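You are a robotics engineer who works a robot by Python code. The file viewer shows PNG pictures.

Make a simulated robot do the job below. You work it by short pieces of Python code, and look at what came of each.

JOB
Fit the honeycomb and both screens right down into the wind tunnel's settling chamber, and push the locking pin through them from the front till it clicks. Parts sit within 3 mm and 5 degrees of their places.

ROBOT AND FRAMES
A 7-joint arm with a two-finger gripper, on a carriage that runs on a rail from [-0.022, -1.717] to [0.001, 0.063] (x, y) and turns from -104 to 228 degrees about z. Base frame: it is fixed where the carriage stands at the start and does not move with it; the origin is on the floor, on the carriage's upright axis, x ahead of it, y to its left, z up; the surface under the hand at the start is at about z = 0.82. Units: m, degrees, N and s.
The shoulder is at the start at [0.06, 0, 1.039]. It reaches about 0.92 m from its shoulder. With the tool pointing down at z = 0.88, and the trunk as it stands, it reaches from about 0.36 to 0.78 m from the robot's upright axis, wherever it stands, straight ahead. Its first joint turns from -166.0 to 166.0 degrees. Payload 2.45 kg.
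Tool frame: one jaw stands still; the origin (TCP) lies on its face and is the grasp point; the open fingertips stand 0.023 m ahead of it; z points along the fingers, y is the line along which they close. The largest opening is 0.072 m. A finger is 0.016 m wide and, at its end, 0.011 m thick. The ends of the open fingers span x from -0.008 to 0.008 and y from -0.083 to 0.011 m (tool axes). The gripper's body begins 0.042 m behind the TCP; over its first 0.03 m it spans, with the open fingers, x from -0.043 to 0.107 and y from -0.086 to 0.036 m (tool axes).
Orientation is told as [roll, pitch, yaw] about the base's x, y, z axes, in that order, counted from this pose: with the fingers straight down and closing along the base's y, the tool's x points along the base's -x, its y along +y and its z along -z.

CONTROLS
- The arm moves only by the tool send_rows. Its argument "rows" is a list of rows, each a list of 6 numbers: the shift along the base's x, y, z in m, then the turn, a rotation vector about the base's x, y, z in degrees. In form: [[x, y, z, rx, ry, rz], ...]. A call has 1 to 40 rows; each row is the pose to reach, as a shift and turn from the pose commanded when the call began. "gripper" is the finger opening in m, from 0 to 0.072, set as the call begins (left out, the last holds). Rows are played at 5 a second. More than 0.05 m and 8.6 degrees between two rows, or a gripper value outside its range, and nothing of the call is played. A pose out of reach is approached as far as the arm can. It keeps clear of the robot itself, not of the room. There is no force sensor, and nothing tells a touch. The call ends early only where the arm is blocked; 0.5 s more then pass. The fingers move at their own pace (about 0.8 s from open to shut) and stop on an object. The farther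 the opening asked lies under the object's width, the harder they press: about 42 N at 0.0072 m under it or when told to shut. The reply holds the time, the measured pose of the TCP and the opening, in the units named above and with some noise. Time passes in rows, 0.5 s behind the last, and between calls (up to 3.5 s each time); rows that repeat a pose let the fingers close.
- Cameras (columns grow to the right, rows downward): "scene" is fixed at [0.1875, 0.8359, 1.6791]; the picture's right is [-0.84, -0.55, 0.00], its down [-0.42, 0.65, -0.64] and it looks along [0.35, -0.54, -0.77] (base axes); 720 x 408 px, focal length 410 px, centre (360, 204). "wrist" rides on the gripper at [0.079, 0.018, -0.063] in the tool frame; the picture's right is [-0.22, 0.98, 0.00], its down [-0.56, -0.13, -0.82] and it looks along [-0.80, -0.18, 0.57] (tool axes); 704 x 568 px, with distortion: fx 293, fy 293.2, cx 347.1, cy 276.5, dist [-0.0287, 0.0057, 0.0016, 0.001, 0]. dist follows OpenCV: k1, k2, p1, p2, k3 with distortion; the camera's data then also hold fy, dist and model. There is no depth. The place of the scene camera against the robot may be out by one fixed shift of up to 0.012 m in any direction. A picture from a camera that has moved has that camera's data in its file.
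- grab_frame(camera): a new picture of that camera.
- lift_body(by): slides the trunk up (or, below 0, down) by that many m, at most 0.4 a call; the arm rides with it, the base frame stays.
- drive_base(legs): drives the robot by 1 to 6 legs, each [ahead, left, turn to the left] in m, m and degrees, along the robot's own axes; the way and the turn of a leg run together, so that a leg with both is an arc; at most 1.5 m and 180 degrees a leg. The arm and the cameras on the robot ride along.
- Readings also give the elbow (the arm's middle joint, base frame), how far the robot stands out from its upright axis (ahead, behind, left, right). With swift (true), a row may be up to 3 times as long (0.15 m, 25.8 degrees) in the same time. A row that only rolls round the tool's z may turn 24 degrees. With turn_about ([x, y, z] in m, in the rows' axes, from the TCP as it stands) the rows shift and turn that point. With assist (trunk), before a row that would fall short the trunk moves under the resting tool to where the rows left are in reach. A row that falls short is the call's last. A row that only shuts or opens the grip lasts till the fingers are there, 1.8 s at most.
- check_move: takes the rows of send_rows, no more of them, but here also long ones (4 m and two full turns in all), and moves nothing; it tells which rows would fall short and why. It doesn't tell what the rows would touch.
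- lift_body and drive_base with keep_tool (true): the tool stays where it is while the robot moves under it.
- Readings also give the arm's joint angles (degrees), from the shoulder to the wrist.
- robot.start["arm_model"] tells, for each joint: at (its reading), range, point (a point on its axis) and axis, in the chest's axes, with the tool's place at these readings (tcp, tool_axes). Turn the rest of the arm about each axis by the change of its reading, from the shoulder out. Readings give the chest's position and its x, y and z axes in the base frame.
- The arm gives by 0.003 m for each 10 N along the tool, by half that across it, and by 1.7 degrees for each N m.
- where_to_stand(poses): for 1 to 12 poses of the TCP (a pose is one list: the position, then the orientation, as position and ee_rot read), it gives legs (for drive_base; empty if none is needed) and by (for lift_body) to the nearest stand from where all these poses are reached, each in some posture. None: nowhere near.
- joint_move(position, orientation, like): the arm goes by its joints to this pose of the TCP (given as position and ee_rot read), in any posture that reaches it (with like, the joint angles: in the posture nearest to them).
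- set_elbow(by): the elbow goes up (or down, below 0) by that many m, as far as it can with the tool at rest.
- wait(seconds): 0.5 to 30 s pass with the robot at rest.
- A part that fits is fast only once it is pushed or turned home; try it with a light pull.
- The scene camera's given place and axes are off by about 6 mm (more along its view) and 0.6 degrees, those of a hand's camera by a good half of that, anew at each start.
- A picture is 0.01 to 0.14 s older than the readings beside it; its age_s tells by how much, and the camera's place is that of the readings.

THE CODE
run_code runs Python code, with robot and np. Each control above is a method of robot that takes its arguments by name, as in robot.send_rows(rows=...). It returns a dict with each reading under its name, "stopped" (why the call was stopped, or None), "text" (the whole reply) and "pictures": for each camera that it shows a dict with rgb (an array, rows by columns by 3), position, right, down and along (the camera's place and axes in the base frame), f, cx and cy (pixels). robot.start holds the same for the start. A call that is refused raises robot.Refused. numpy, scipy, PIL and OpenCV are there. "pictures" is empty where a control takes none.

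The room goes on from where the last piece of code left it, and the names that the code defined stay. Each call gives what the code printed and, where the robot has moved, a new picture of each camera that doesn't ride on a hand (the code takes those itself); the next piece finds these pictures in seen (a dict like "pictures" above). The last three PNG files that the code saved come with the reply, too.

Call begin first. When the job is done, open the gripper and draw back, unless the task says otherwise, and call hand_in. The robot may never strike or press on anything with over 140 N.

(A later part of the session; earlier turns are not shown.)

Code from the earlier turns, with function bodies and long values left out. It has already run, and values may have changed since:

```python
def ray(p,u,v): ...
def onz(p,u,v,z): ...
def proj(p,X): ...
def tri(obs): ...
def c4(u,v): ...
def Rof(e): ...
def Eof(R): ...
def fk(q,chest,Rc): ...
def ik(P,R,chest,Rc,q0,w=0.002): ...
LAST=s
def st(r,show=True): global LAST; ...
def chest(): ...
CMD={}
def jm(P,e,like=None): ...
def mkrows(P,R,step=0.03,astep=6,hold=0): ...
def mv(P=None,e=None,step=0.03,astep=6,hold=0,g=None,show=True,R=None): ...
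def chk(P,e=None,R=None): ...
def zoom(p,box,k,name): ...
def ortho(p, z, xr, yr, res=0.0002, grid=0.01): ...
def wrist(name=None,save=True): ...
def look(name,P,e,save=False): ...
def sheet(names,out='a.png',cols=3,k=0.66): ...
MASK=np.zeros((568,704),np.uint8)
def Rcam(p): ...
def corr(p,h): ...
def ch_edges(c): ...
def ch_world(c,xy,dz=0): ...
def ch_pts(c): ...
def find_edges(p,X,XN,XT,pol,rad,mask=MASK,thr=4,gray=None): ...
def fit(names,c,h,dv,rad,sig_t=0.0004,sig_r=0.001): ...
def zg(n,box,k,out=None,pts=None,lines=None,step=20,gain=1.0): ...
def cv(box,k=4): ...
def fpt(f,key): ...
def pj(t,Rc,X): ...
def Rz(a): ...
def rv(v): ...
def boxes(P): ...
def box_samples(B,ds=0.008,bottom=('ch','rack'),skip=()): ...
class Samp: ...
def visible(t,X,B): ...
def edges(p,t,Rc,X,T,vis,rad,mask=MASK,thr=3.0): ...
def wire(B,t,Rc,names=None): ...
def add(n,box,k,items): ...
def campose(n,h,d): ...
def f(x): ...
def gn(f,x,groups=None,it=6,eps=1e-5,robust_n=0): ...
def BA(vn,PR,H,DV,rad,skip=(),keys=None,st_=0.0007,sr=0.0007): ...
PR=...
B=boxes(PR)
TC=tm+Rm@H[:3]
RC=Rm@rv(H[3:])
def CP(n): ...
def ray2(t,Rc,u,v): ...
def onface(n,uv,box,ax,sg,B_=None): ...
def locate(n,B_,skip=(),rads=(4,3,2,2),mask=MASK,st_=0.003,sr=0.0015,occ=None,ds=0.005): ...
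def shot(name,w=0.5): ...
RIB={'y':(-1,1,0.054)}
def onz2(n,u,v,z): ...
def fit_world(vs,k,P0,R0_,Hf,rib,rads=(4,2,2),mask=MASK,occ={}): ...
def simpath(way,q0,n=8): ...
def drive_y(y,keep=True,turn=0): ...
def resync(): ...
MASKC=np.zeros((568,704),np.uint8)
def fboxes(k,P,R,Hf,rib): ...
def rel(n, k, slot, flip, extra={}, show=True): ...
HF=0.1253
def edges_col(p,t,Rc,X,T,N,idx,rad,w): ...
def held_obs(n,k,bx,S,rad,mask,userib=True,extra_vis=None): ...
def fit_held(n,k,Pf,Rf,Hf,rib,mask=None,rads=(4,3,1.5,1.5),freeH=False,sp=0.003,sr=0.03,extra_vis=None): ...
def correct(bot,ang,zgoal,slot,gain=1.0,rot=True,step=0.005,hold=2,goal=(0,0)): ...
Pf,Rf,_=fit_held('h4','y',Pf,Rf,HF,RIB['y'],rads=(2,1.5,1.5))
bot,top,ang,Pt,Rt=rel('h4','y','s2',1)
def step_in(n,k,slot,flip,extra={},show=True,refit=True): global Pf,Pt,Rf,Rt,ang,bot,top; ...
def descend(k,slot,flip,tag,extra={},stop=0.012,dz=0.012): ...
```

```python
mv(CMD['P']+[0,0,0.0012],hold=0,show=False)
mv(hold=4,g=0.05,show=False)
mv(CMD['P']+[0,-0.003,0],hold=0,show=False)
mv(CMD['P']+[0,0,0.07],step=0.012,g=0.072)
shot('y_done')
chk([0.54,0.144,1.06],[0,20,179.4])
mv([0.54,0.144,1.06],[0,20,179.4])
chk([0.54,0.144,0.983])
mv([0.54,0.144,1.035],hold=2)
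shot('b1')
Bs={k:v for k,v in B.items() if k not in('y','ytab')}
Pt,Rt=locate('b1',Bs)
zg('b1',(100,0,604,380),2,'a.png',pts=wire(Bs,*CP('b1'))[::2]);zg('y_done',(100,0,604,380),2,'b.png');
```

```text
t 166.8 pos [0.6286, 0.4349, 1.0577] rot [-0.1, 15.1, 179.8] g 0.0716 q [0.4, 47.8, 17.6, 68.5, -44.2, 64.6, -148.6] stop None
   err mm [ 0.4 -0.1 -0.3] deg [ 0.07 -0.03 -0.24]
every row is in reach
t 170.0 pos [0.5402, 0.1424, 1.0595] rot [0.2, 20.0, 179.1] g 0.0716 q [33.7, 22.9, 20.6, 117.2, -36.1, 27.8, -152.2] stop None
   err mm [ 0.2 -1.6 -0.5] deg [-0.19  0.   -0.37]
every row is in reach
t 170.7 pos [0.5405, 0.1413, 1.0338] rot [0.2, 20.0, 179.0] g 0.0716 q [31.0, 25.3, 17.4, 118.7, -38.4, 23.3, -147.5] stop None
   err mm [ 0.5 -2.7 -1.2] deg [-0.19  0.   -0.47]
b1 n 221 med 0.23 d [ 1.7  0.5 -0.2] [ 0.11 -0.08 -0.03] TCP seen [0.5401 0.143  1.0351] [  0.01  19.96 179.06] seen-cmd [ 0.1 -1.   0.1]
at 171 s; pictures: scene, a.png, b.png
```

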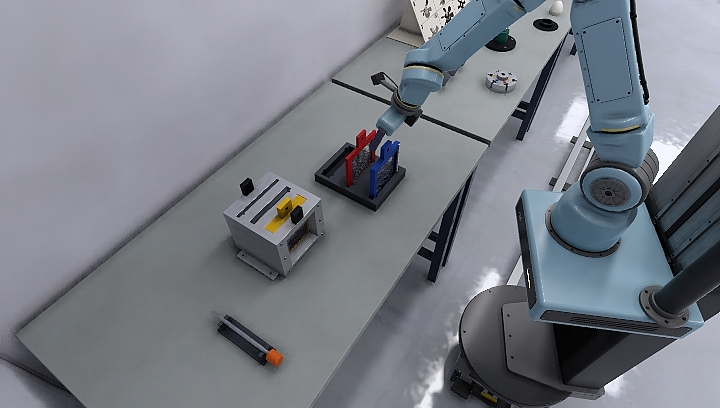

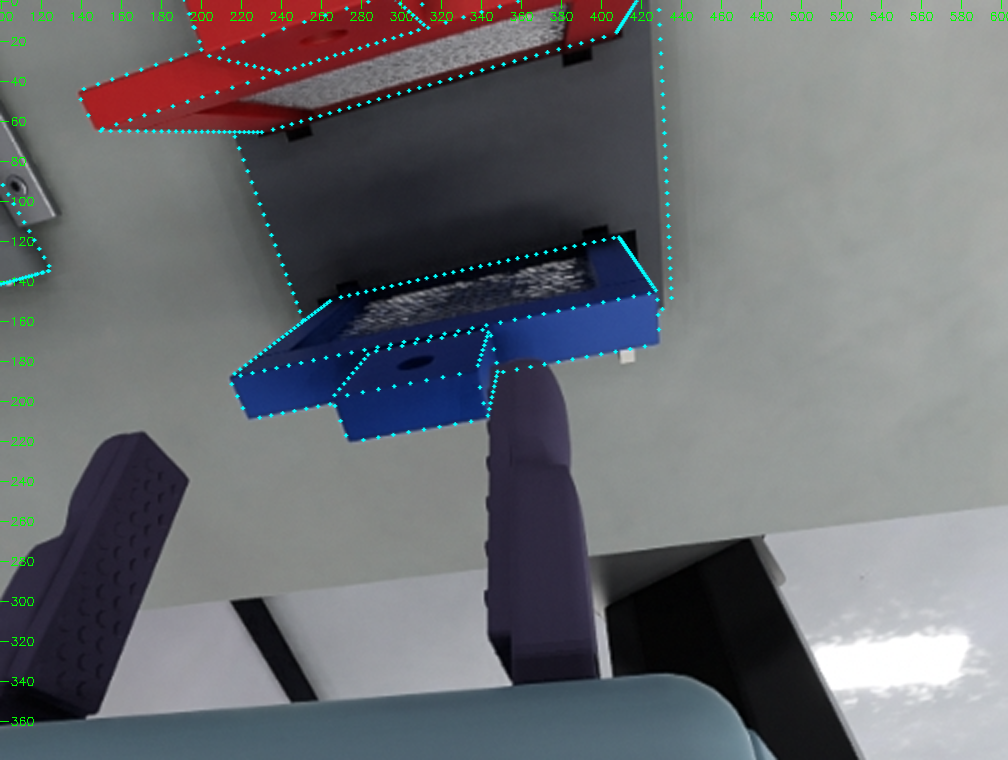

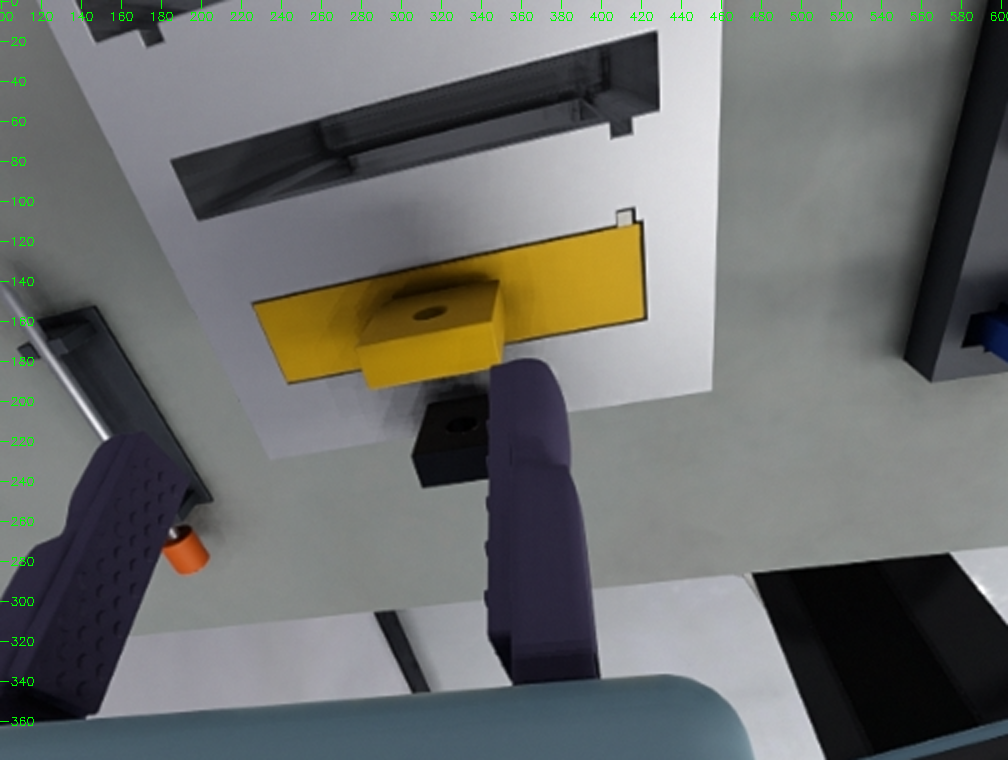

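```python
def inframe(n,k,flip,B_,mask=MASK):
    Pt,Rt=locate(n,B_,mask=mask,ds=0.003)
    Rk=Rz(PR[k+'a']+np.pi*flip);Pk=np.array([PR[k+'x'],PR[k+'y'],PR['fz']])
    l=Rk.T@(Pt-Pk);e=Eof(Rk.T@Rt);print('in frame',(l*1000).round(1),e.round(2));return l,Rk,Rt,Pt,Pk
def goto_inframe(l,Rk,Rt,goal,th,**kw):
    Rn=(Rk@Rof([0,th,0]))@Rt.T@CMD['R']
    return mv(CMD['P']+Rk@(np.array(goal)-l),R=Rn,**kw)
l,Rk,Rt,Pt,Pk=inframe('b1','b',1,Bs)
goto_inframe(l,Rk,Rt,[0.0038,0.0205,0.029],20,step=0.01,hold=2)
shot('b2');l,Rk,Rt,Pt,Pk=inframe('b2','b',1,Bs)
zg('b2',(60,0,564,380),2,'a.png',pts=wire(Bs,*CP('b2'))[::2],gain=1.3);
```

```text
b1 n 374 med 0.24 d [ 1.6  0.3 -0.3] [ 0.16 -0.09 -0.03] TCP seen [0.5401 0.1429 1.0351] [ -0.03  19.97 179.05] seen-cmd [ 0.1 -1.1  0.1]
in frame [ 1.3 23.4 79.5] [-0.03 19.97 -0.37]
t 172.9 pos [0.5381, 0.1471, 0.9836] rot [0.2, 20.0, 179.7] g 0.0716 q [23.5, 30.1, 8.6, 121.2, -42.6, 13.6, -137.5] stop None
   err mm [ 0.6  0.2 -0.9] deg [-0.16  0.03 -0.13]
b2 n 302 med 0.2 d [-0. -0.  1.] [ 0.16 -0.12 -0.07] TCP seen [0.5372 0.1472 0.9848] [  0.04  19.93 179.53] seen-cmd [-0.3  0.3  0.3]
in frame [ 4.2 19.1 29.2] [ 0.04 19.93  0.11]
at 173 s; pictures: scene, a.png
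```

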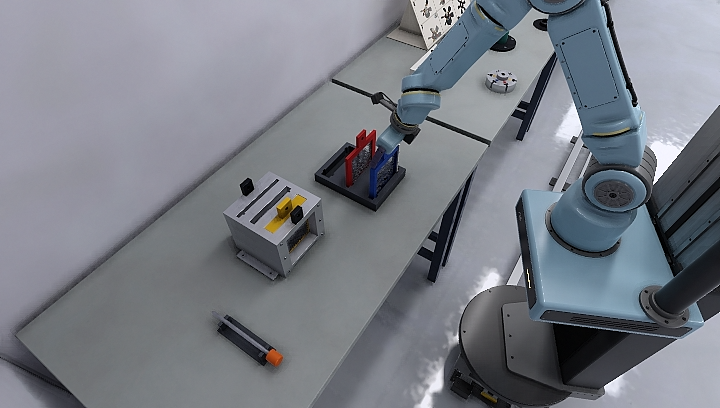

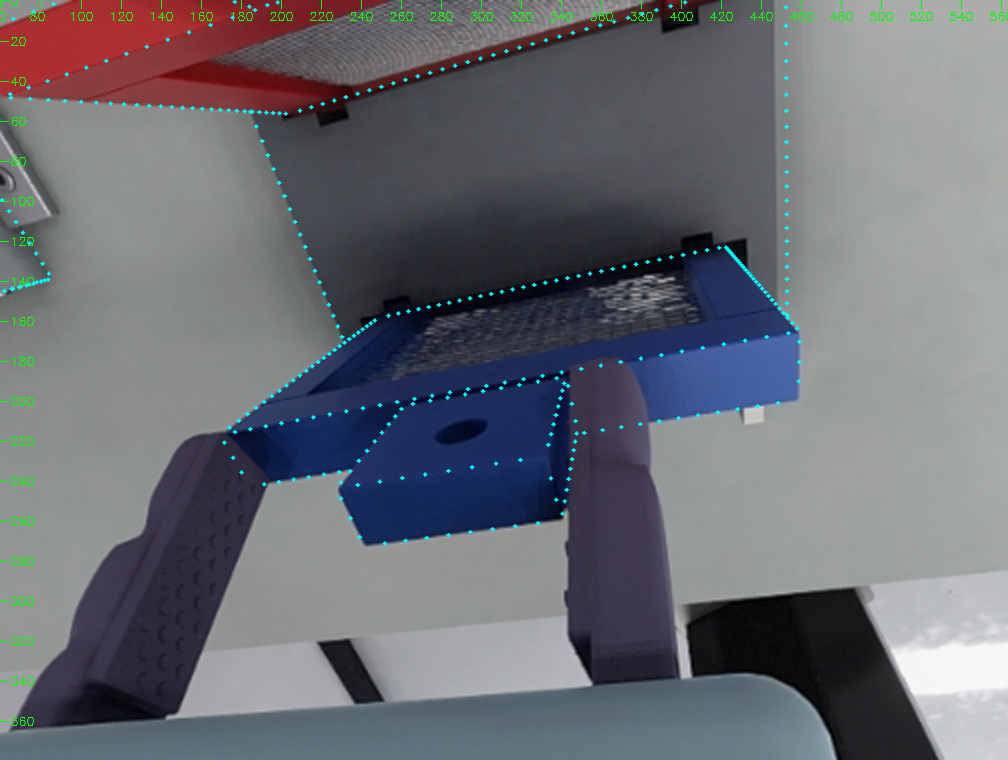

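```python
goto_inframe(l,Rk,Rt,[0.004,0.0174,0.0278],20,hold=3,g=0.042)
mv(hold=5,g=0.0)
shot('b3');l,Rk,Rt,Pt,Pk=inframe('b3','b',1,Bs,MASKC)
Pf=Rt.T@(Pk-Pt);Rf=Rt.T@Rk;Rft=Rof([0,20,0])
mv(CMD['P']+[0,0,0.045],step=0.005)
shot('b4')
RIB['b']=(1,1,0.0538)
Pf,Rf,_=fit_held('b4','b',Pf,Rf,HF,RIB['b'],freeH=True)
zg('b4',(140,0,520,300),3,'a.png',gain=1.5,pts=wire(fboxes('b',Pf,Rf,HF,RIB['b']),TC,RC)[::2]);
```

```text
t 174.3 pos [0.5383, 0.1483, 0.9832] rot [0.2, 20.0, 179.7] g 0.0416 q [23.1, 30.3, 8.4, 121.1, -42.6, 13.5, -137.2] stop None
   err mm [ 0.5 -0.3  0.1] deg [-0.19  0.1  -0.03]
t 176.1 pos [0.5383, 0.1484, 0.9833] rot [0.2, 20.0, 179.7] g 0.0355 q [23.1, 30.3, 8.4, 121.1, -42.7, 13.5, -137.2] stop None
   err mm [ 0.5 -0.2  0.2] deg [-0.19  0.1  -0.03]
b3 n 274 med 0.22 d [-0.9 -0.5  0.5] [ 0.11 -0.08 -0.1 ] TCP seen [0.5375 0.1489 0.9837] [  0.03  19.9  179.49] seen-cmd [-0.2  0.2  0.5]
in frame [ 3.9 17.5 28.1] [ 0.03 19.9   0.07]
t 178.8 pos [0.5377, 0.1472, 1.0277] rot [0.2, 20.0, 179.7] g 0.0355 q [30.0, 25.7, 16.9, 119.4, -39.9, 22.2, -145.2] stop None
   err mm [-0.1 -1.4 -0.4] deg [-0.19  0.1  -0.03]
b4 held n 194 med 0.13 d [-0.37  0.23  0.41] [0.07 0.2  0.14] H,rib [0.1236 0.054 ] ang [ 0.14 -0.3   0.17]
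at 179 s; pictures: scene, a.png
```

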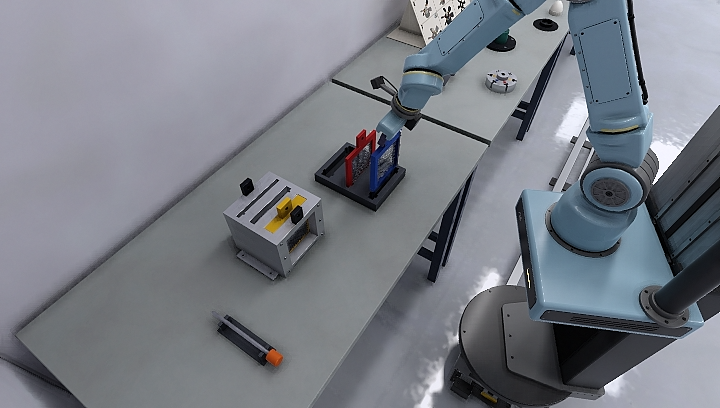

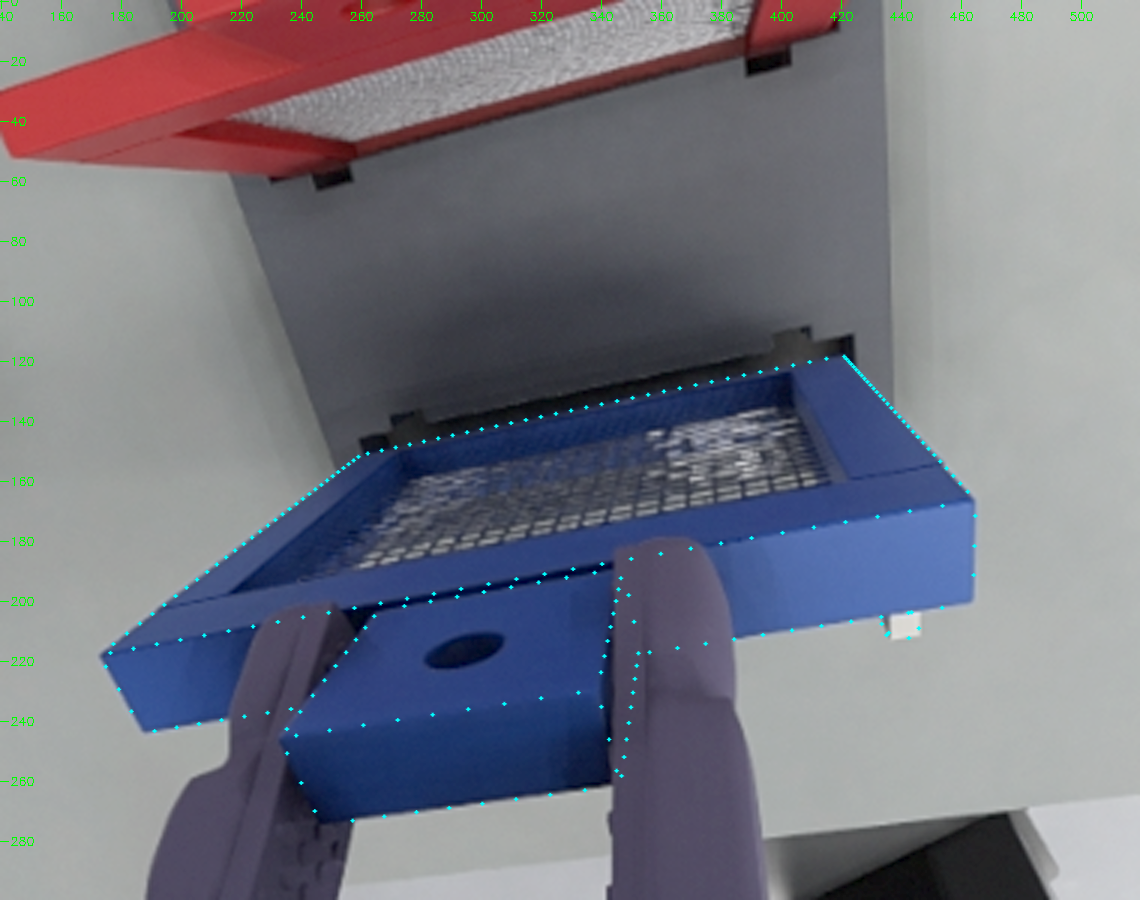

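```python
def held(): 
    assert LAST['grip_width']>0.03,'lost'
mv([0.53,0.42,1.025],step=0.018);held()
mv([0.53,0.436,1.165],step=0.018);held()
mv([0.672,0.436,1.165],step=0.018);held()
mv([0.672,0.4365,1.133],step=0.008,hold=2);held()
o,R_,_=B['s2'];EX={'ytab':(o+[0,0,PR['th']/2],R_,np.array([PR['yt'],PR['tw'],PR['th']])/2)}
step_in('b5','b','s1',1,EX)
```

```text
t 183.0 pos [0.5294, 0.421, 1.0239] rot [0.0, 20.3, 179.6] g 0.0355 q [-7.3, 36.5, 10.0, 97.6, -44.8, 40.8, -124.0] stop None
   err mm [-0.6  1.  -1.1] deg [-0.01 -0.2  -0.07]
t 185.0 pos [0.5297, 0.4362, 1.1653] rot [0.0, 20.3, 179.6] g 0.0355 q [-5.8, 29.1, 14.6, 84.1, -43.1, 64.5, -141.8] stop None
   err mm [-0.3  0.2  0.3] deg [-0.01 -0.2  -0.07]
t 187.0 pos [0.6727, 0.4357, 1.1643] rot [0.0, 20.3, 179.6] g 0.0355 q [-2.5, 48.9, 12.8, 46.8, -46.1, 82.0, -163.3] stop None
   err mm [ 0.7 -0.3 -0.7] deg [-0.01 -0.2  -0.07]
t 188.4 pos [0.6731, 0.4343, 1.1329] rot [0.0, 20.3, 179.6] g 0.0355 q [-1.8, 49.1, 13.2, 52.2, -45.0, 75.5, -158.9] stop None
   err mm [ 1.1 -2.2 -0.1] deg [-0.01 -0.2  -0.07]
b5 held n 193 med 0.21 d [ 0.12  0.19 -0.1 ] [ 0.07 -0.18  0.14] H,rib [0.1253 0.0538] ang [ 0.26 -0.12  0.27]
b5 n 256 med 0.13 d [ 0.9 -0.8 -0.9] [-0.03  0.05 -0.01] TCP seen [0.6709 0.4355 1.1332] [  0.07  20.21 179.5 ] seen-cmd [-1.1 -1.   0.2]
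bottom [ 1.36 -1.48 18.43] top [  0.64  -1.9  143.73] angles [ 0.19 -0.33 -0.17]
at 189 s; pictures: scene, a.png
```

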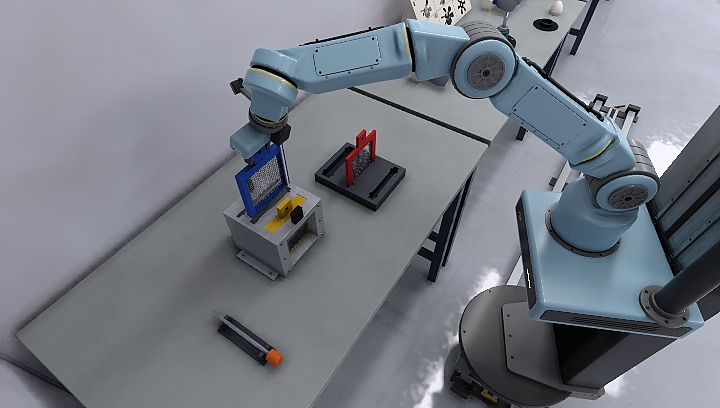

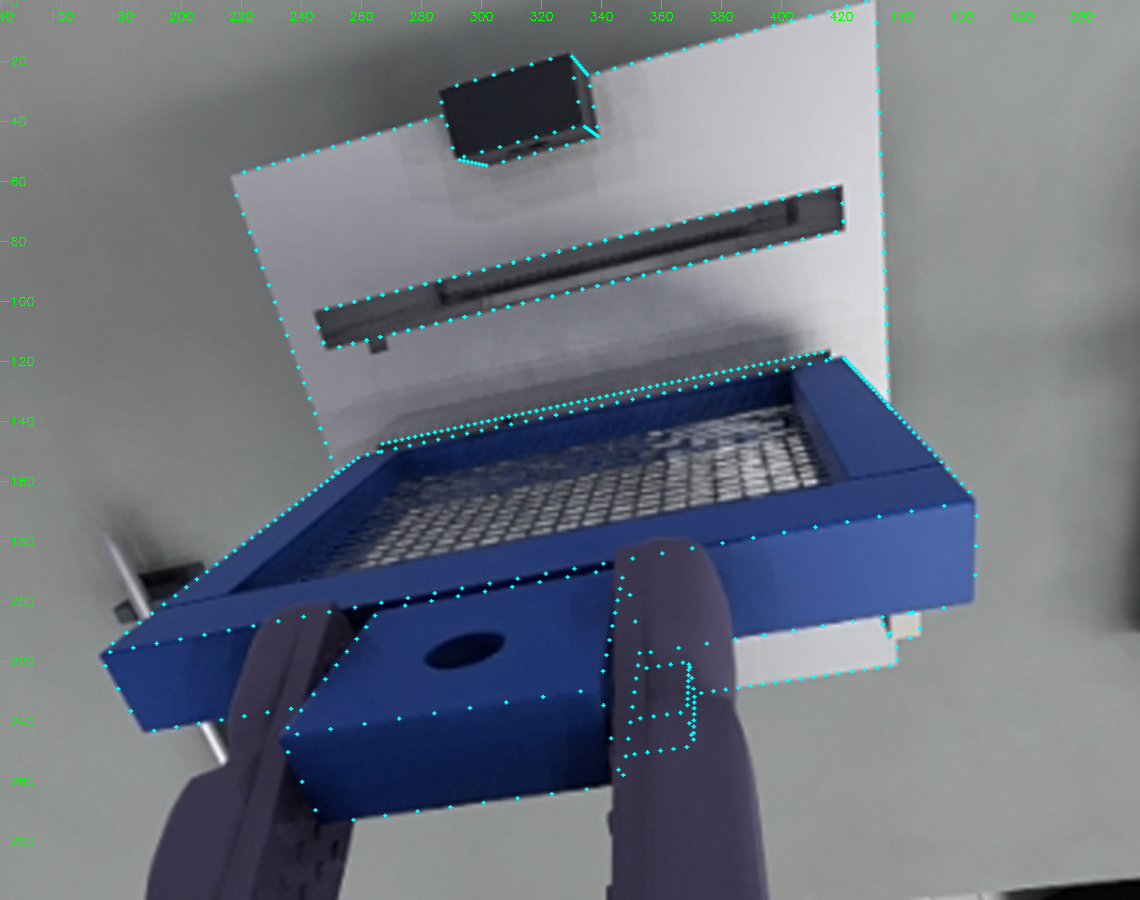

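```python
correct(bot,ang,0.005,'s1',gain=0.9)
step_in('b6','b','s1',1,EX)
for i in range(4):
    correct(bot,ang,0.0015,'s1',rot=False,step=0.002,gain=0.6)
    step_in('b7%d'%i,'b','s1',1,EX)
    if np.abs(bot[:2]).max()<0.00035: break
```

```text
t 190.0 pos [0.6709, 0.4369, 1.1208] rot [0.4, 19.8, 179.5] g 0.0355 q [-2.0, 49.7, 13.2, 53.2, -45.0, 74.4, -157.9] stop None
   err mm [-0.7 -1.4  1.2] deg [-0.21  0.   -0.45]
b6 held n 186 med 0.21 d [ 0.15  0.05 -0.18] [-0.07 -0.15  0.07] H,rib [0.1253 0.0538] ang [0.21 0.02 0.36]
b6 n 261 med 0.13 d [-0.3  0.3 -1.3] [-0.03  0.03  0.05] TCP seen [0.6699 0.4379 1.1204] [  0.37  19.79 179.59] seen-cmd [-1.8 -0.4  0.7]
bottom [-1.02 -0.    5.74] top [ -0.51   0.29 131.04] angles [-0.14  0.23 -0.27]
t 191.6 pos [0.6719, 0.4376, 1.1139] rot [0.4, 19.9, 179.5] g 0.0355 q [-1.9, 49.9, 13.2, 53.6, -44.9, 73.6, -157.4] stop None
   err mm [-0.3 -0.7 -1.5] deg [-0.21 -0.1  -0.45]
b70 held n 184 med 0.22 d [ 0.05  0.03 -0.08] [-0.02 -0.06  0.03] H,rib [0.1253 0.0538] ang [0.2  0.09 0.4 ]
b70 n 236 med 0.11 d [-0.9 -0.3  0.5] [-0.06  0.04  0.11] TCP seen [0.6701 0.4381 1.1157] [  0.43  19.81 179.59] seen-cmd [-2.2 -0.1  0.3]
bottom [-0.89  0.04  1.19] top [ -0.27   0.5  126.49] angles [-0.21  0.28 -0.32]
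t 192.8 pos [0.6718, 0.4377, 1.114] rot [0.4, 19.9, 179.5] g 0.0355 q [-1.9, 49.9, 13.2, 53.6, -44.9, 73.6, -157.4] stop None
   err mm [-1.  -0.5 -1.7] deg [-0.21 -0.1  -0.45]
b71 held n 184 med 0.21 d [ 0.06 -0.02 -0.07] [-0.01 -0.04 -0.01] H,rib [0.1253 0.0538] ang [0.18 0.12 0.39]
b71 n 235 med 0.1 d [-0.9 -0.3  0.6] [-0.05  0.05  0.11] TCP seen [0.6701 0.4381 1.1157] [  0.42  19.8  179.59] seen-cmd [-2.7 -0.2 -0. ]
bottom [-0.92 -0.    1.24] top [ -0.22   0.48 126.54] angles [-0.22  0.32 -0.32]
t 194.1 pos [0.6725, 0.4374, 1.1142] rot [0.4, 19.9, 179.5] g 0.0355 q [-2.0, 50.1, 13.2, 53.1, -44.9, 73.9, -157.6] stop None
   err mm [-0.8 -0.8 -1.8] deg [-0.21 -0.1  -0.45]
b72 held n 187 med 0.21 d [-0.06 -0.02  0.08] [ 0.01  0.06 -0.01] H,rib [0.1253 0.0538] ang [0.18 0.06 0.38]
b72 n 246 med 0.11 d [ 0.3 -1.1 -0.6] [-0.04  0.05 -0.01] TCP seen [0.6713 0.4384 1.1157] [  0.33  19.77 179.58] seen-cmd [-2.   0.1 -0.2]
bottom [0.27 0.56 1.19] top [  0.9    0.84 126.49] angles [-0.13  0.29 -0.27]
t 195.3 pos [0.6725, 0.4374, 1.1142] rot [0.4, 19.9, 179.5] g 0.0355 q [-2.0, 50.1, 13.2, 53.1, -44.9, 73.9, -157.6] stop None
   err mm [-0.7 -0.5 -2.1] deg [-0.21 -0.1  -0.45]
b73 held n 188 med 0.22 d [ 0.03 -0.01 -0.04] [ 0.01 -0.02 -0.02] H,rib [0.1253 0.0538] ang [0.19 0.08 0.35]
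b73 n 250 med 0.13 d [ 0.2 -1.1 -0.6] [-0.05  0.05 -0.  ] TCP seen [0.6713 0.4384 1.1157] [  0.34  19.77 179.6 ] seen-cmd [-1.9  0.5 -0.6]
bottom [0.22 0.58 1.21] top [  0.9    0.86 126.5 ] angles [-0.13  0.31 -0.24]
at 196 s; pictures: scene, a.png
```

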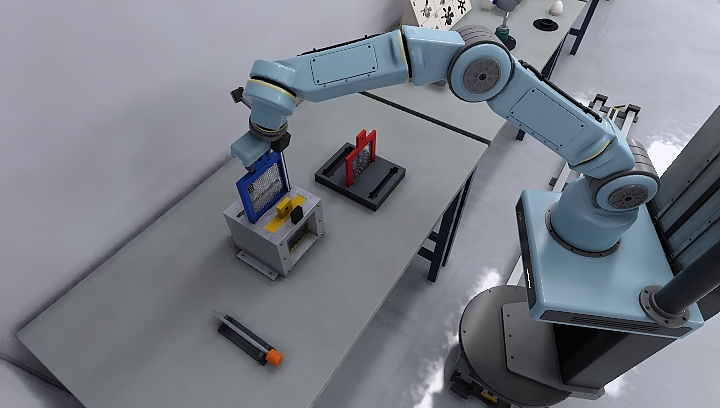

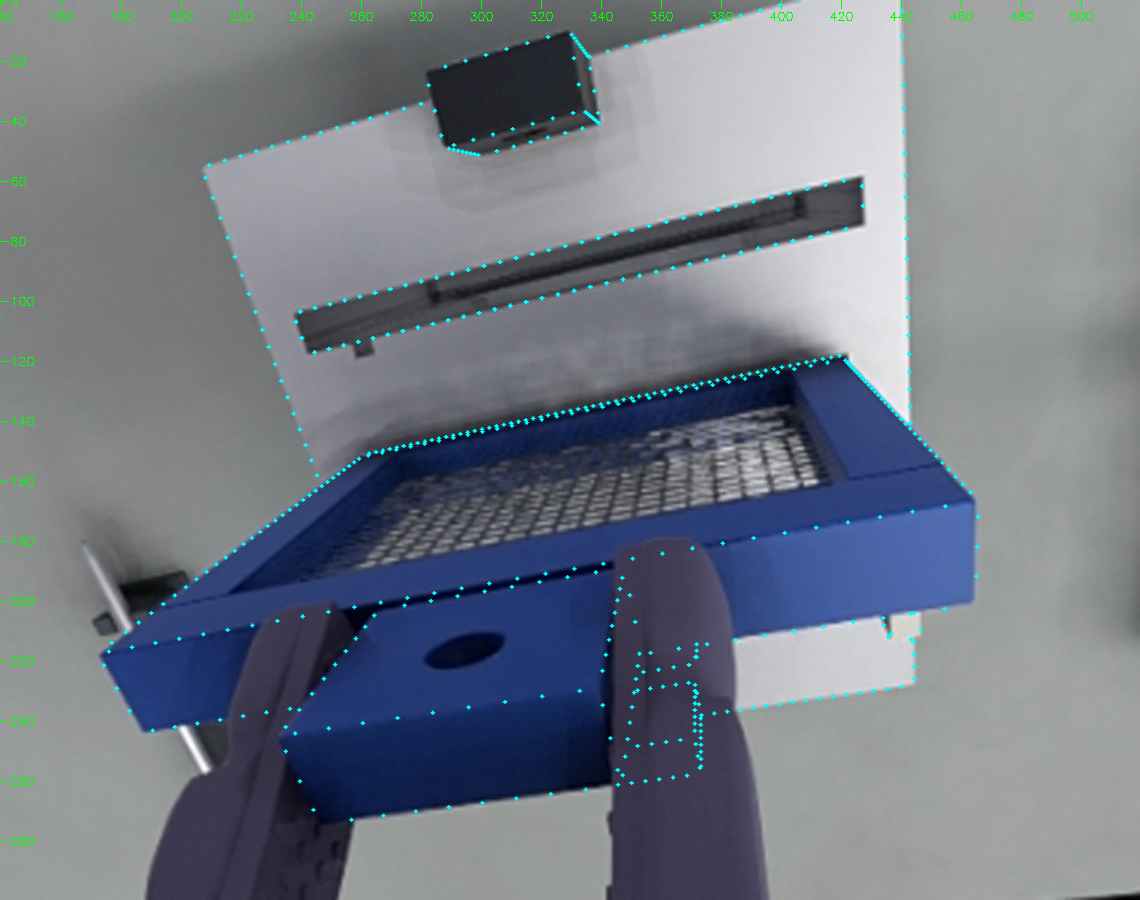

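```python
mv(CMD['P']+[0,-0.0001,-0.0055],step=0.001,hold=1)
step_in('b8','b','s1',1,EX)
```

```text
t 197.4 pos [0.6732, 0.4376, 1.1104] rot [0.4, 19.8, 179.5] g 0.0355 q [-1.9, 50.3, 13.2, 53.8, -44.8, 73.1, -157.1] stop None
   err mm [ 0.  -0.2 -0.4] deg [-0.21  0.   -0.45]
b8 held n 152 med 0.2 d [-0.27 -0.01  0.34] [0.08 0.22 0.  ] H,rib [0.1253 0.0538] ang [ 0.26 -0.14  0.33]
b8 n 277 med 0.13 d [0.8 0.3 0.8] [-0.01  0.01 -0.02] TCP seen [0.6712 0.4383 1.1108] [  0.41  19.74 179.62] seen-cmd [-2.   0.4 -0. ]
bottom [ 0.38  0.43 -4.18] top [  0.65   0.7  121.12] angles [-0.12  0.12 -0.21]
at 198 s; pictures: scene, a.png
```

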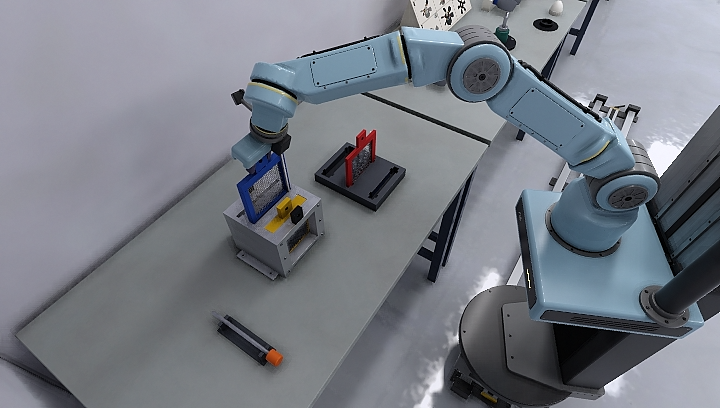

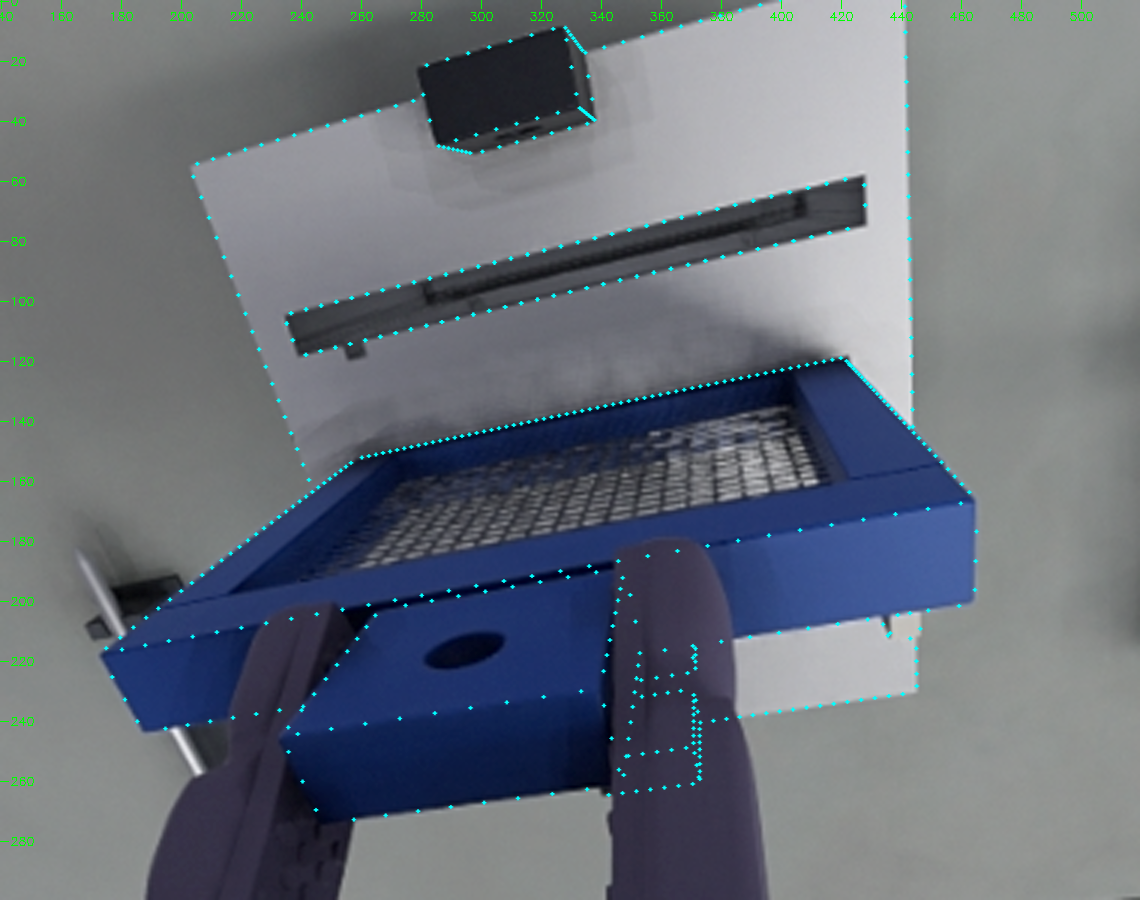

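```python
import io,contextlib
def quiet(f,*a,**k):
    b=io.StringIO()
    with contextlib.redirect_stdout(b): r=f(*a,**k)
    print('\n'.join(l for l in b.getvalue().splitlines() if l.startswith(('bottom','HALT','!!!','stall'))));return r
def seat(k,slot,flip,tag,extra):
    for i,d in enumerate((0.006,0.004,0.002,0.002,0.002)):
        z0=Pt[2]
        mv(CMD['P']+[0,0,-d],step=0.002,hold=1,show=False)
        step_in('%s%d'%(tag,i),k,slot,flip,extra,show=True,refit=False)
        if z0-Pt[2]<d-0.0011: print('stalled');break
quiet(descend,'b','s1',1,'hb',EX)
if top[2]<0.0135: quiet(seat,'b','s1',1,'hbz',EX)
print(LAST['position'],LAST['grip_width'])
```

```text
bottom [ -0.34   0.01 -16.09] top [ -0.22   0.26 109.21] angles [-0.12  0.06 -0.22]
bottom [  0.4    0.13 -28.5 ] top [ 0.67  0.5  96.8 ] angles [-0.17  0.12 -0.18]
bottom [  0.34  -0.42 -39.26] top [ 0.53 -0.3  86.04] angles [-0.06  0.09 -0.23]
bottom [ -0.41   0.26 -52.36] top [-0.31  0.41 72.94] angles [-0.07  0.05 -0.23]
bottom [  0.01  -0.25 -64.17] top [-0.1  -0.34 61.13] angles [ 0.04 -0.05 -0.25]
bottom [  0.65   0.2  -76.56] top [ 0.21  0.19 48.74] angles [ 0.   -0.2  -0.21]
bottom [  0.74   0.47 -88.63] top [ 0.23  0.18 36.66] angles [ 0.13 -0.23 -0.24]
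bottom [   0.34    0.82 -100.13] top [-0.25  0.08 25.17] angles [ 0.34 -0.27 -0.29]
bottom [   0.42    0.41 -111.04] top [-0.78 -0.75 14.25] angles [ 0.53 -0.55 -0.15]
bottom [   1.38    0.46 -114.44] top [ 0.22 -0.23 10.86] angles [ 0.31 -0.53 -0.23]
bottom [   1.38    0.46 -114.44] top [ 0.22 -0.23 10.86] angles [ 0.31 -0.53 -0.23]
bottom [   1.38    0.51 -120.46] top [ 0.24 -0.17  4.83] angles [ 0.31 -0.52 -0.21]
bottom [   1.49    0.68 -124.22] top [ 0.28 -0.04  1.07] angles [ 0.33 -0.55 -0.18]
bottom [   1.49    0.81 -125.62] top [ 0.23 -0.03 -0.33] angles [ 0.39 -0.57 -0.22]
bottom [   1.58    1.05 -125.88] top [ 0.17 -0.28 -0.59] angles [ 0.61 -0.65 -0.2 ]
stalled
[0.6729, 0.435, 0.9892] 0.0355
at 220 s; pictures: scene, a.png
```

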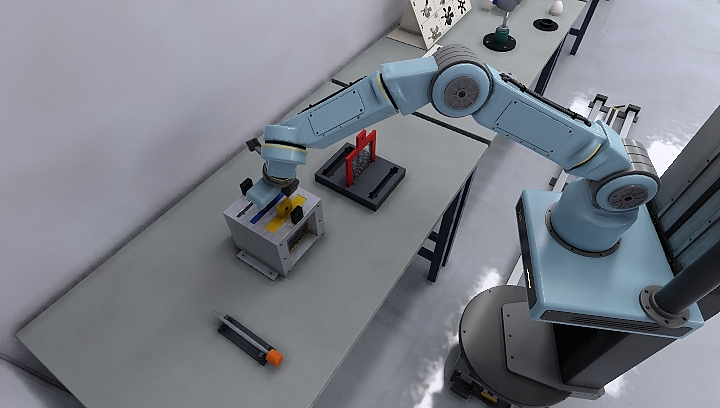

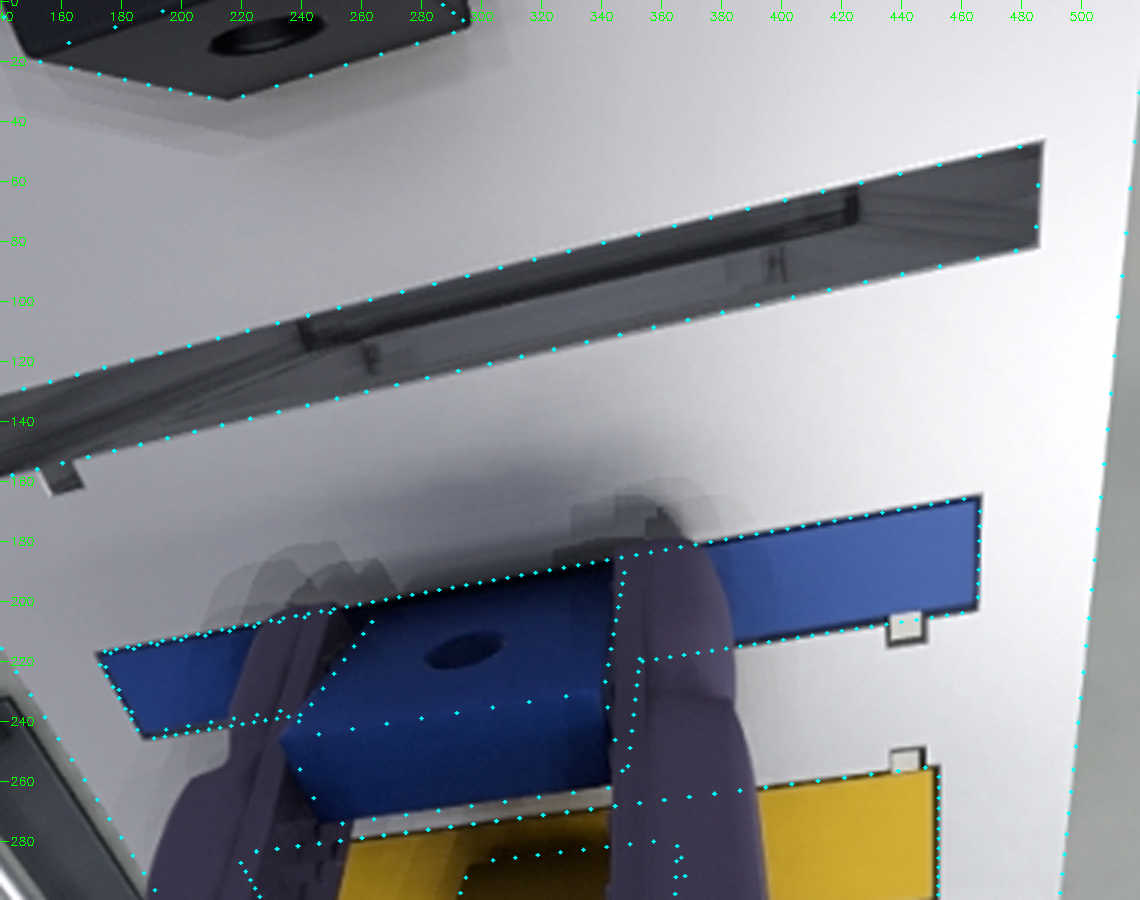

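```python
mv(CMD['P']+[0,0,0.0015],hold=0,show=False)
mv(hold=4,g=0.05,show=False)
mv(CMD['P']+[0,-0.003,0],hold=0,show=False)
mv(CMD['P']+[0,0,0.08],step=0.012,g=0.072)
shot('b_done')
mv([0.60,0.30,1.09],[0,10,90])
mv([0.61,0.19,1.08],[0,25,-0.6])
mv([0.622,0.187,1.035],hold=2)
shot('rr1')
Bs={k:v for k,v in B.items() if k not in('y','ytab','b','btab')}
l,Rk,Rt,Pt,Pk=inframe('rr1','r',0,Bs)
zg('rr1',(100,0,604,380),2,'a.png',pts=wire(Bs,*CP('rr1'))[::2]);zg('b_done',(100,0,604,380),2,'b.png');
```

```text
t 224.1 pos [0.672, 0.433, 1.0688] rot [0.2, 19.9, 179.5] g 0.0714 q [-0.9, 51.1, 13.6, 59.8, -44.0, 65.1, -151.9] stop None
   err mm [-0.8 -1.3  0.8] deg [-0.02 -0.1  -0.38]
t 228.2 pos [0.5988, 0.2988, 1.0901] rot [0.1, 10.1, 89.6] g 0.0714 q [-1.5, 39.7, -4.1, 76.0, -30.3, 81.3, -86.9] stop None
   err mm [-1.2 -1.2  0.1] deg [-0.1   0.1  -0.42]
t 231.9 pos [0.6114, 0.1883, 1.0795] rot [0.3, 25.0, -0.8] g 0.0714 q [4.5, 49.3, -23.6, 64.8, -20.0, 115.8, -39.9] stop None
   err mm [ 1.4 -1.7 -0.5] deg [ 0.27 -0.   -0.33]
t 232.8 pos [0.6214, 0.1862, 1.0364] rot [0.3, 25.0, -0.6] g 0.0714 q [5.4, 53.4, -23.0, 64.4, -16.4, 110.6, -38.1] stop None
   err mm [-0.6 -0.8  1.4] deg [ 0.27 -0.   -0.13]
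rr1 n 396 med 0.19 d [ 0.3 -0.2  0.3] [-0.13  0.07  0.04] TCP seen [0.6208 0.1869 1.0361] [ 0.2  24.85 -0.72] seen-cmd [-1.2 -0.1  1.1]
in frame [ 4.  21.5 80.5] [ 0.2  24.85 -0.13]
at 233 s; pictures: scene, a.png, b.png
```

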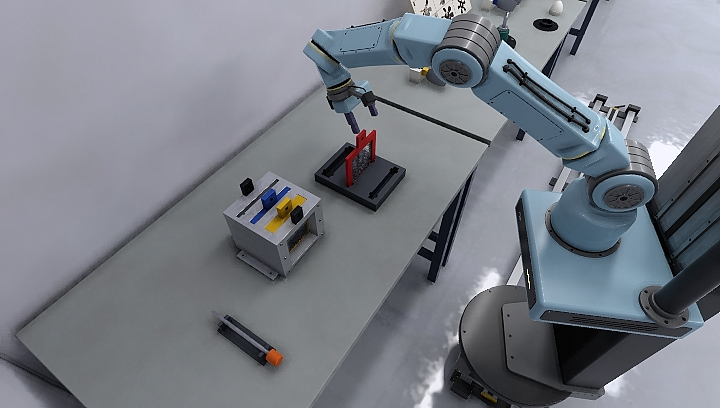

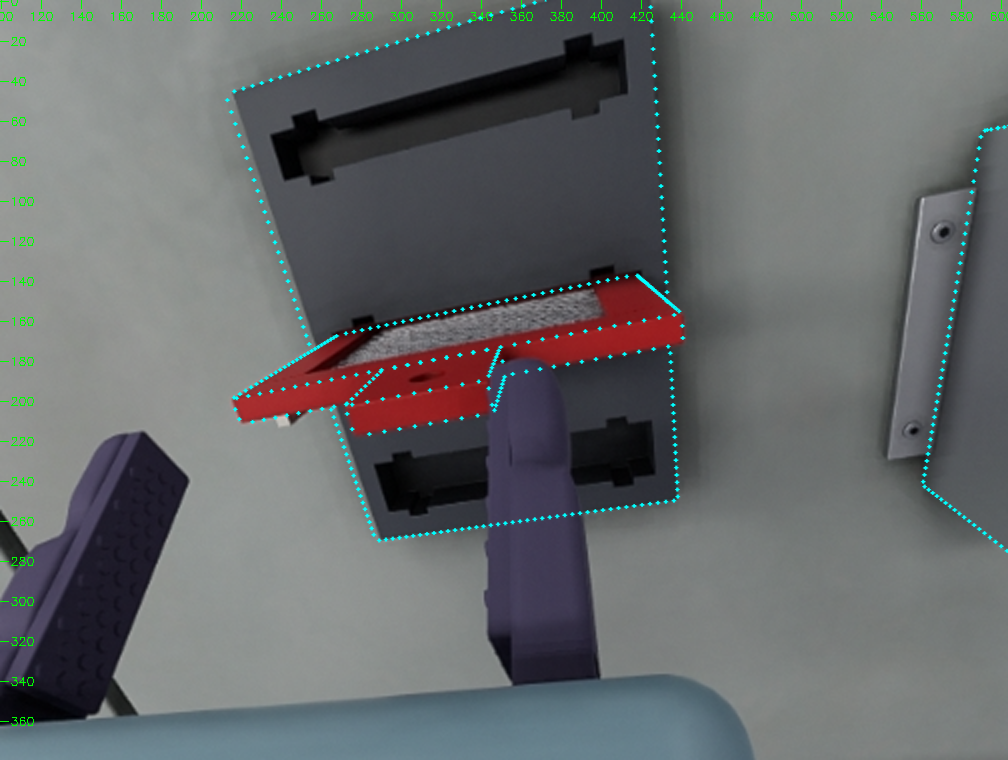

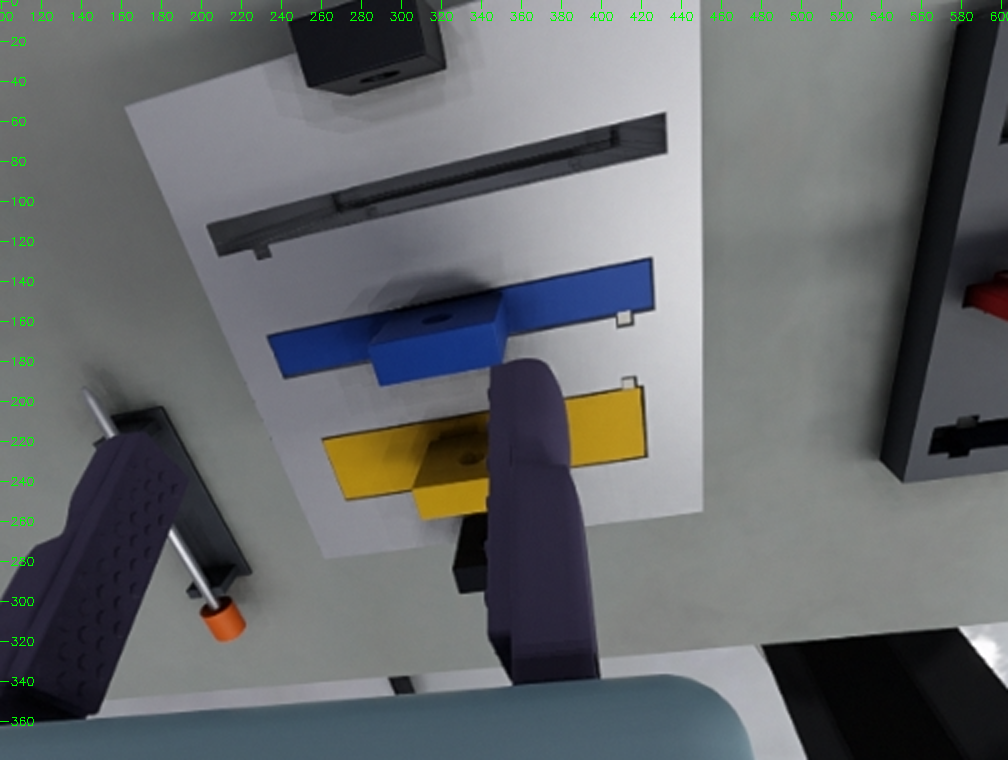

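```python
goto_inframe(l,Rk,Rt,[0.0035,0.0205,0.029],25,step=0.01,hold=2)
shot('rr2');l,Rk,Rt,Pt,Pk=inframe('rr2','r',0,Bs)
assert np.abs(l-[0.0035,0.0205,0.029]).max()<0.0025
goto_inframe(l,Rk,Rt,[0.0035,0.0174,0.0278],25,hold=3,g=0.042)
mv(hold=5,g=0.0)
shot('rr3');l,Rk,Rt,Pt,Pk=inframe('rr3','r',0,Bs,MASKC)
Pf=Rt.T@(Pk-Pt);Rf=Rt.T@Rk;Rft=Rof([0,25,0])
mv(CMD['P']+[0,0,0.045],step=0.005)
shot('rr4')
RIB['r']=(1,-1,0.0538)
Pf,Rf,_=fit_held('rr4','r',Pf,Rf,HF,RIB['r'],freeH=True)
zg('rr4',(140,0,520,300),3,'a.png',gain=1.3,pts=wire(fboxes('r',Pf,Rf,HF,RIB['r']),TC,RC)[::2]);
```

```text
t 234.9 pos [0.6222, 0.1858, 0.9821] rot [0.0, 25.2, -0.7] g 0.0714 q [5.5, 57.2, -22.5, 66.2, -12.2, 103.6, -35.5] stop None
   err mm [ 0.8 -0.3 -1.4] deg [ 0.18  0.05 -0.31]
rr2 n 314 med 0.25 d [ 0.9 -0.6  1.3] [ 0.07 -0.   -0.03] TCP seen [0.6215 0.1856 0.9847] [ 0.13 25.24 -0.76] seen-cmd [ 0.  -0.4  1.2]
in frame [ 4.7 20.2 29.1] [ 0.13 25.24 -0.16]
t 236.4 pos [0.6209, 0.1833, 0.9827] rot [-0.2, 25.0, -0.5] g 0.0417 q [5.4, 57.0, -22.6, 67.0, -12.0, 102.6, -35.4] stop None
   err mm [0.7 0.  0.5] deg [ 0.12  0.09 -0.24]
t 238.1 pos [0.6209, 0.1833, 0.9827] rot [-0.2, 25.0, -0.5] g 0.0352 q [5.4, 57.0, -22.6, 67.0, -12.0, 102.6, -35.4] stop None
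   err mm [0.7 0.  0.5] deg [ 0.12  0.09 -0.24]
rr3 n 229 med 0.26 d [0.4 3.3 0.5] [-0.78  0.14 -0.08] TCP seen [0.6206 0.1855 0.9822] [-1.08 25.11 -1.  ] seen-cmd [0.4 2.2 0.1]
in frame [ 3.8 20.  26.6] [-1.08 25.11 -0.4 ]
t 240.8 pos [0.62, 0.1823, 1.0254] rot [-0.2, 25.0, -0.5] g 0.0352 q [5.0, 53.8, -23.9, 65.5, -15.6, 109.1, -38.3] stop None
   err mm [-0.2 -1.  -1.8] deg [ 0.12  0.09 -0.24]
rr4 held n 129 med 0.08 d [-7.63  2.6   8.81] [0.65 1.56 0.44] H,rib [0.1144 0.0538] ang [-0.2  -1.45  0.19]
at 241 s; pictures: scene, a.png
```

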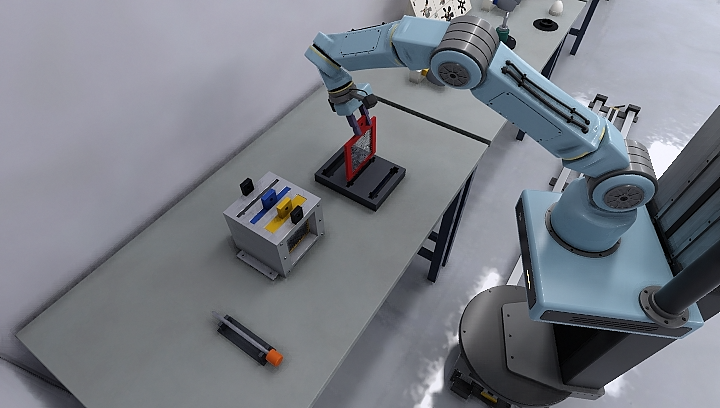

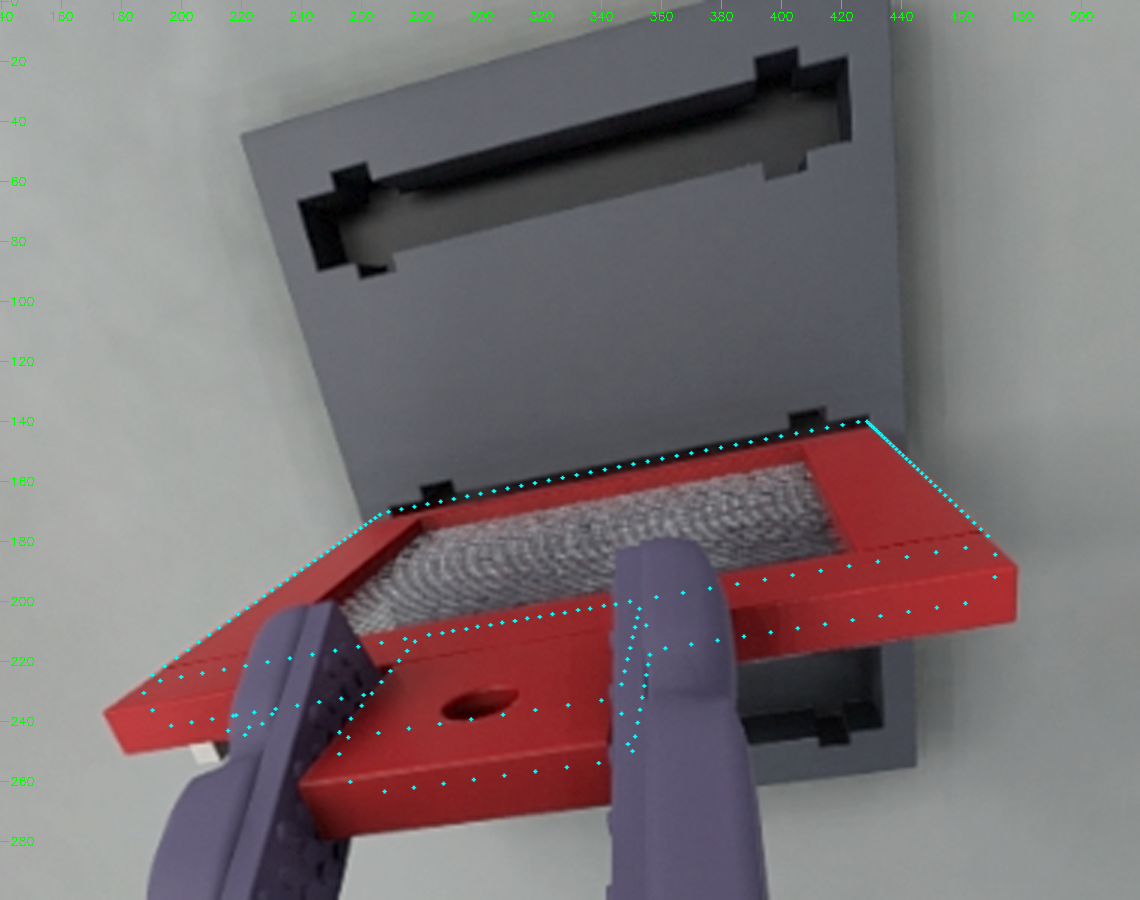

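```python
Rf=Rft.T.copy();Pf=-Rf@np.array([0.004,0.0173,0.028])
Pf,Rf,_=fit_held('rr4','r',Pf,Rf,HF,RIB['r'],rads=(4,3,2,1.5,1.5),sp=0.001,sr=0.01)
print(-Rf.T@Pf*1000)
fit_held('rr3','r',Pf,Rf,HF,RIB['r'],rads=(2,1.5,1.5),sp=0.001,sr=0.01)
zg('rr4',(140,0,520,300),3,'a.png',gain=1.3,pts=wire(fboxes('r',Pf,Rf,HF,RIB['r']),TC,RC)[::2]);
```

```text
rr4 held n 106 med 0.1 d [-1.89 -1.94  1.33] [-1.22  0.14 -0.5 ] H,rib [0.1253 0.0538] ang [-1.32 -0.14  0.06]
[ 2.7534 19.927  29.5575]
rr3 held n 67 med 0.15 d [-0.49  0.05  0.63] [-0.13 -0.24 -0.21] H,rib [0.1253 0.0538] ang [-1.53  0.1  -0.08]
at 241 s; pictures: a.png
```

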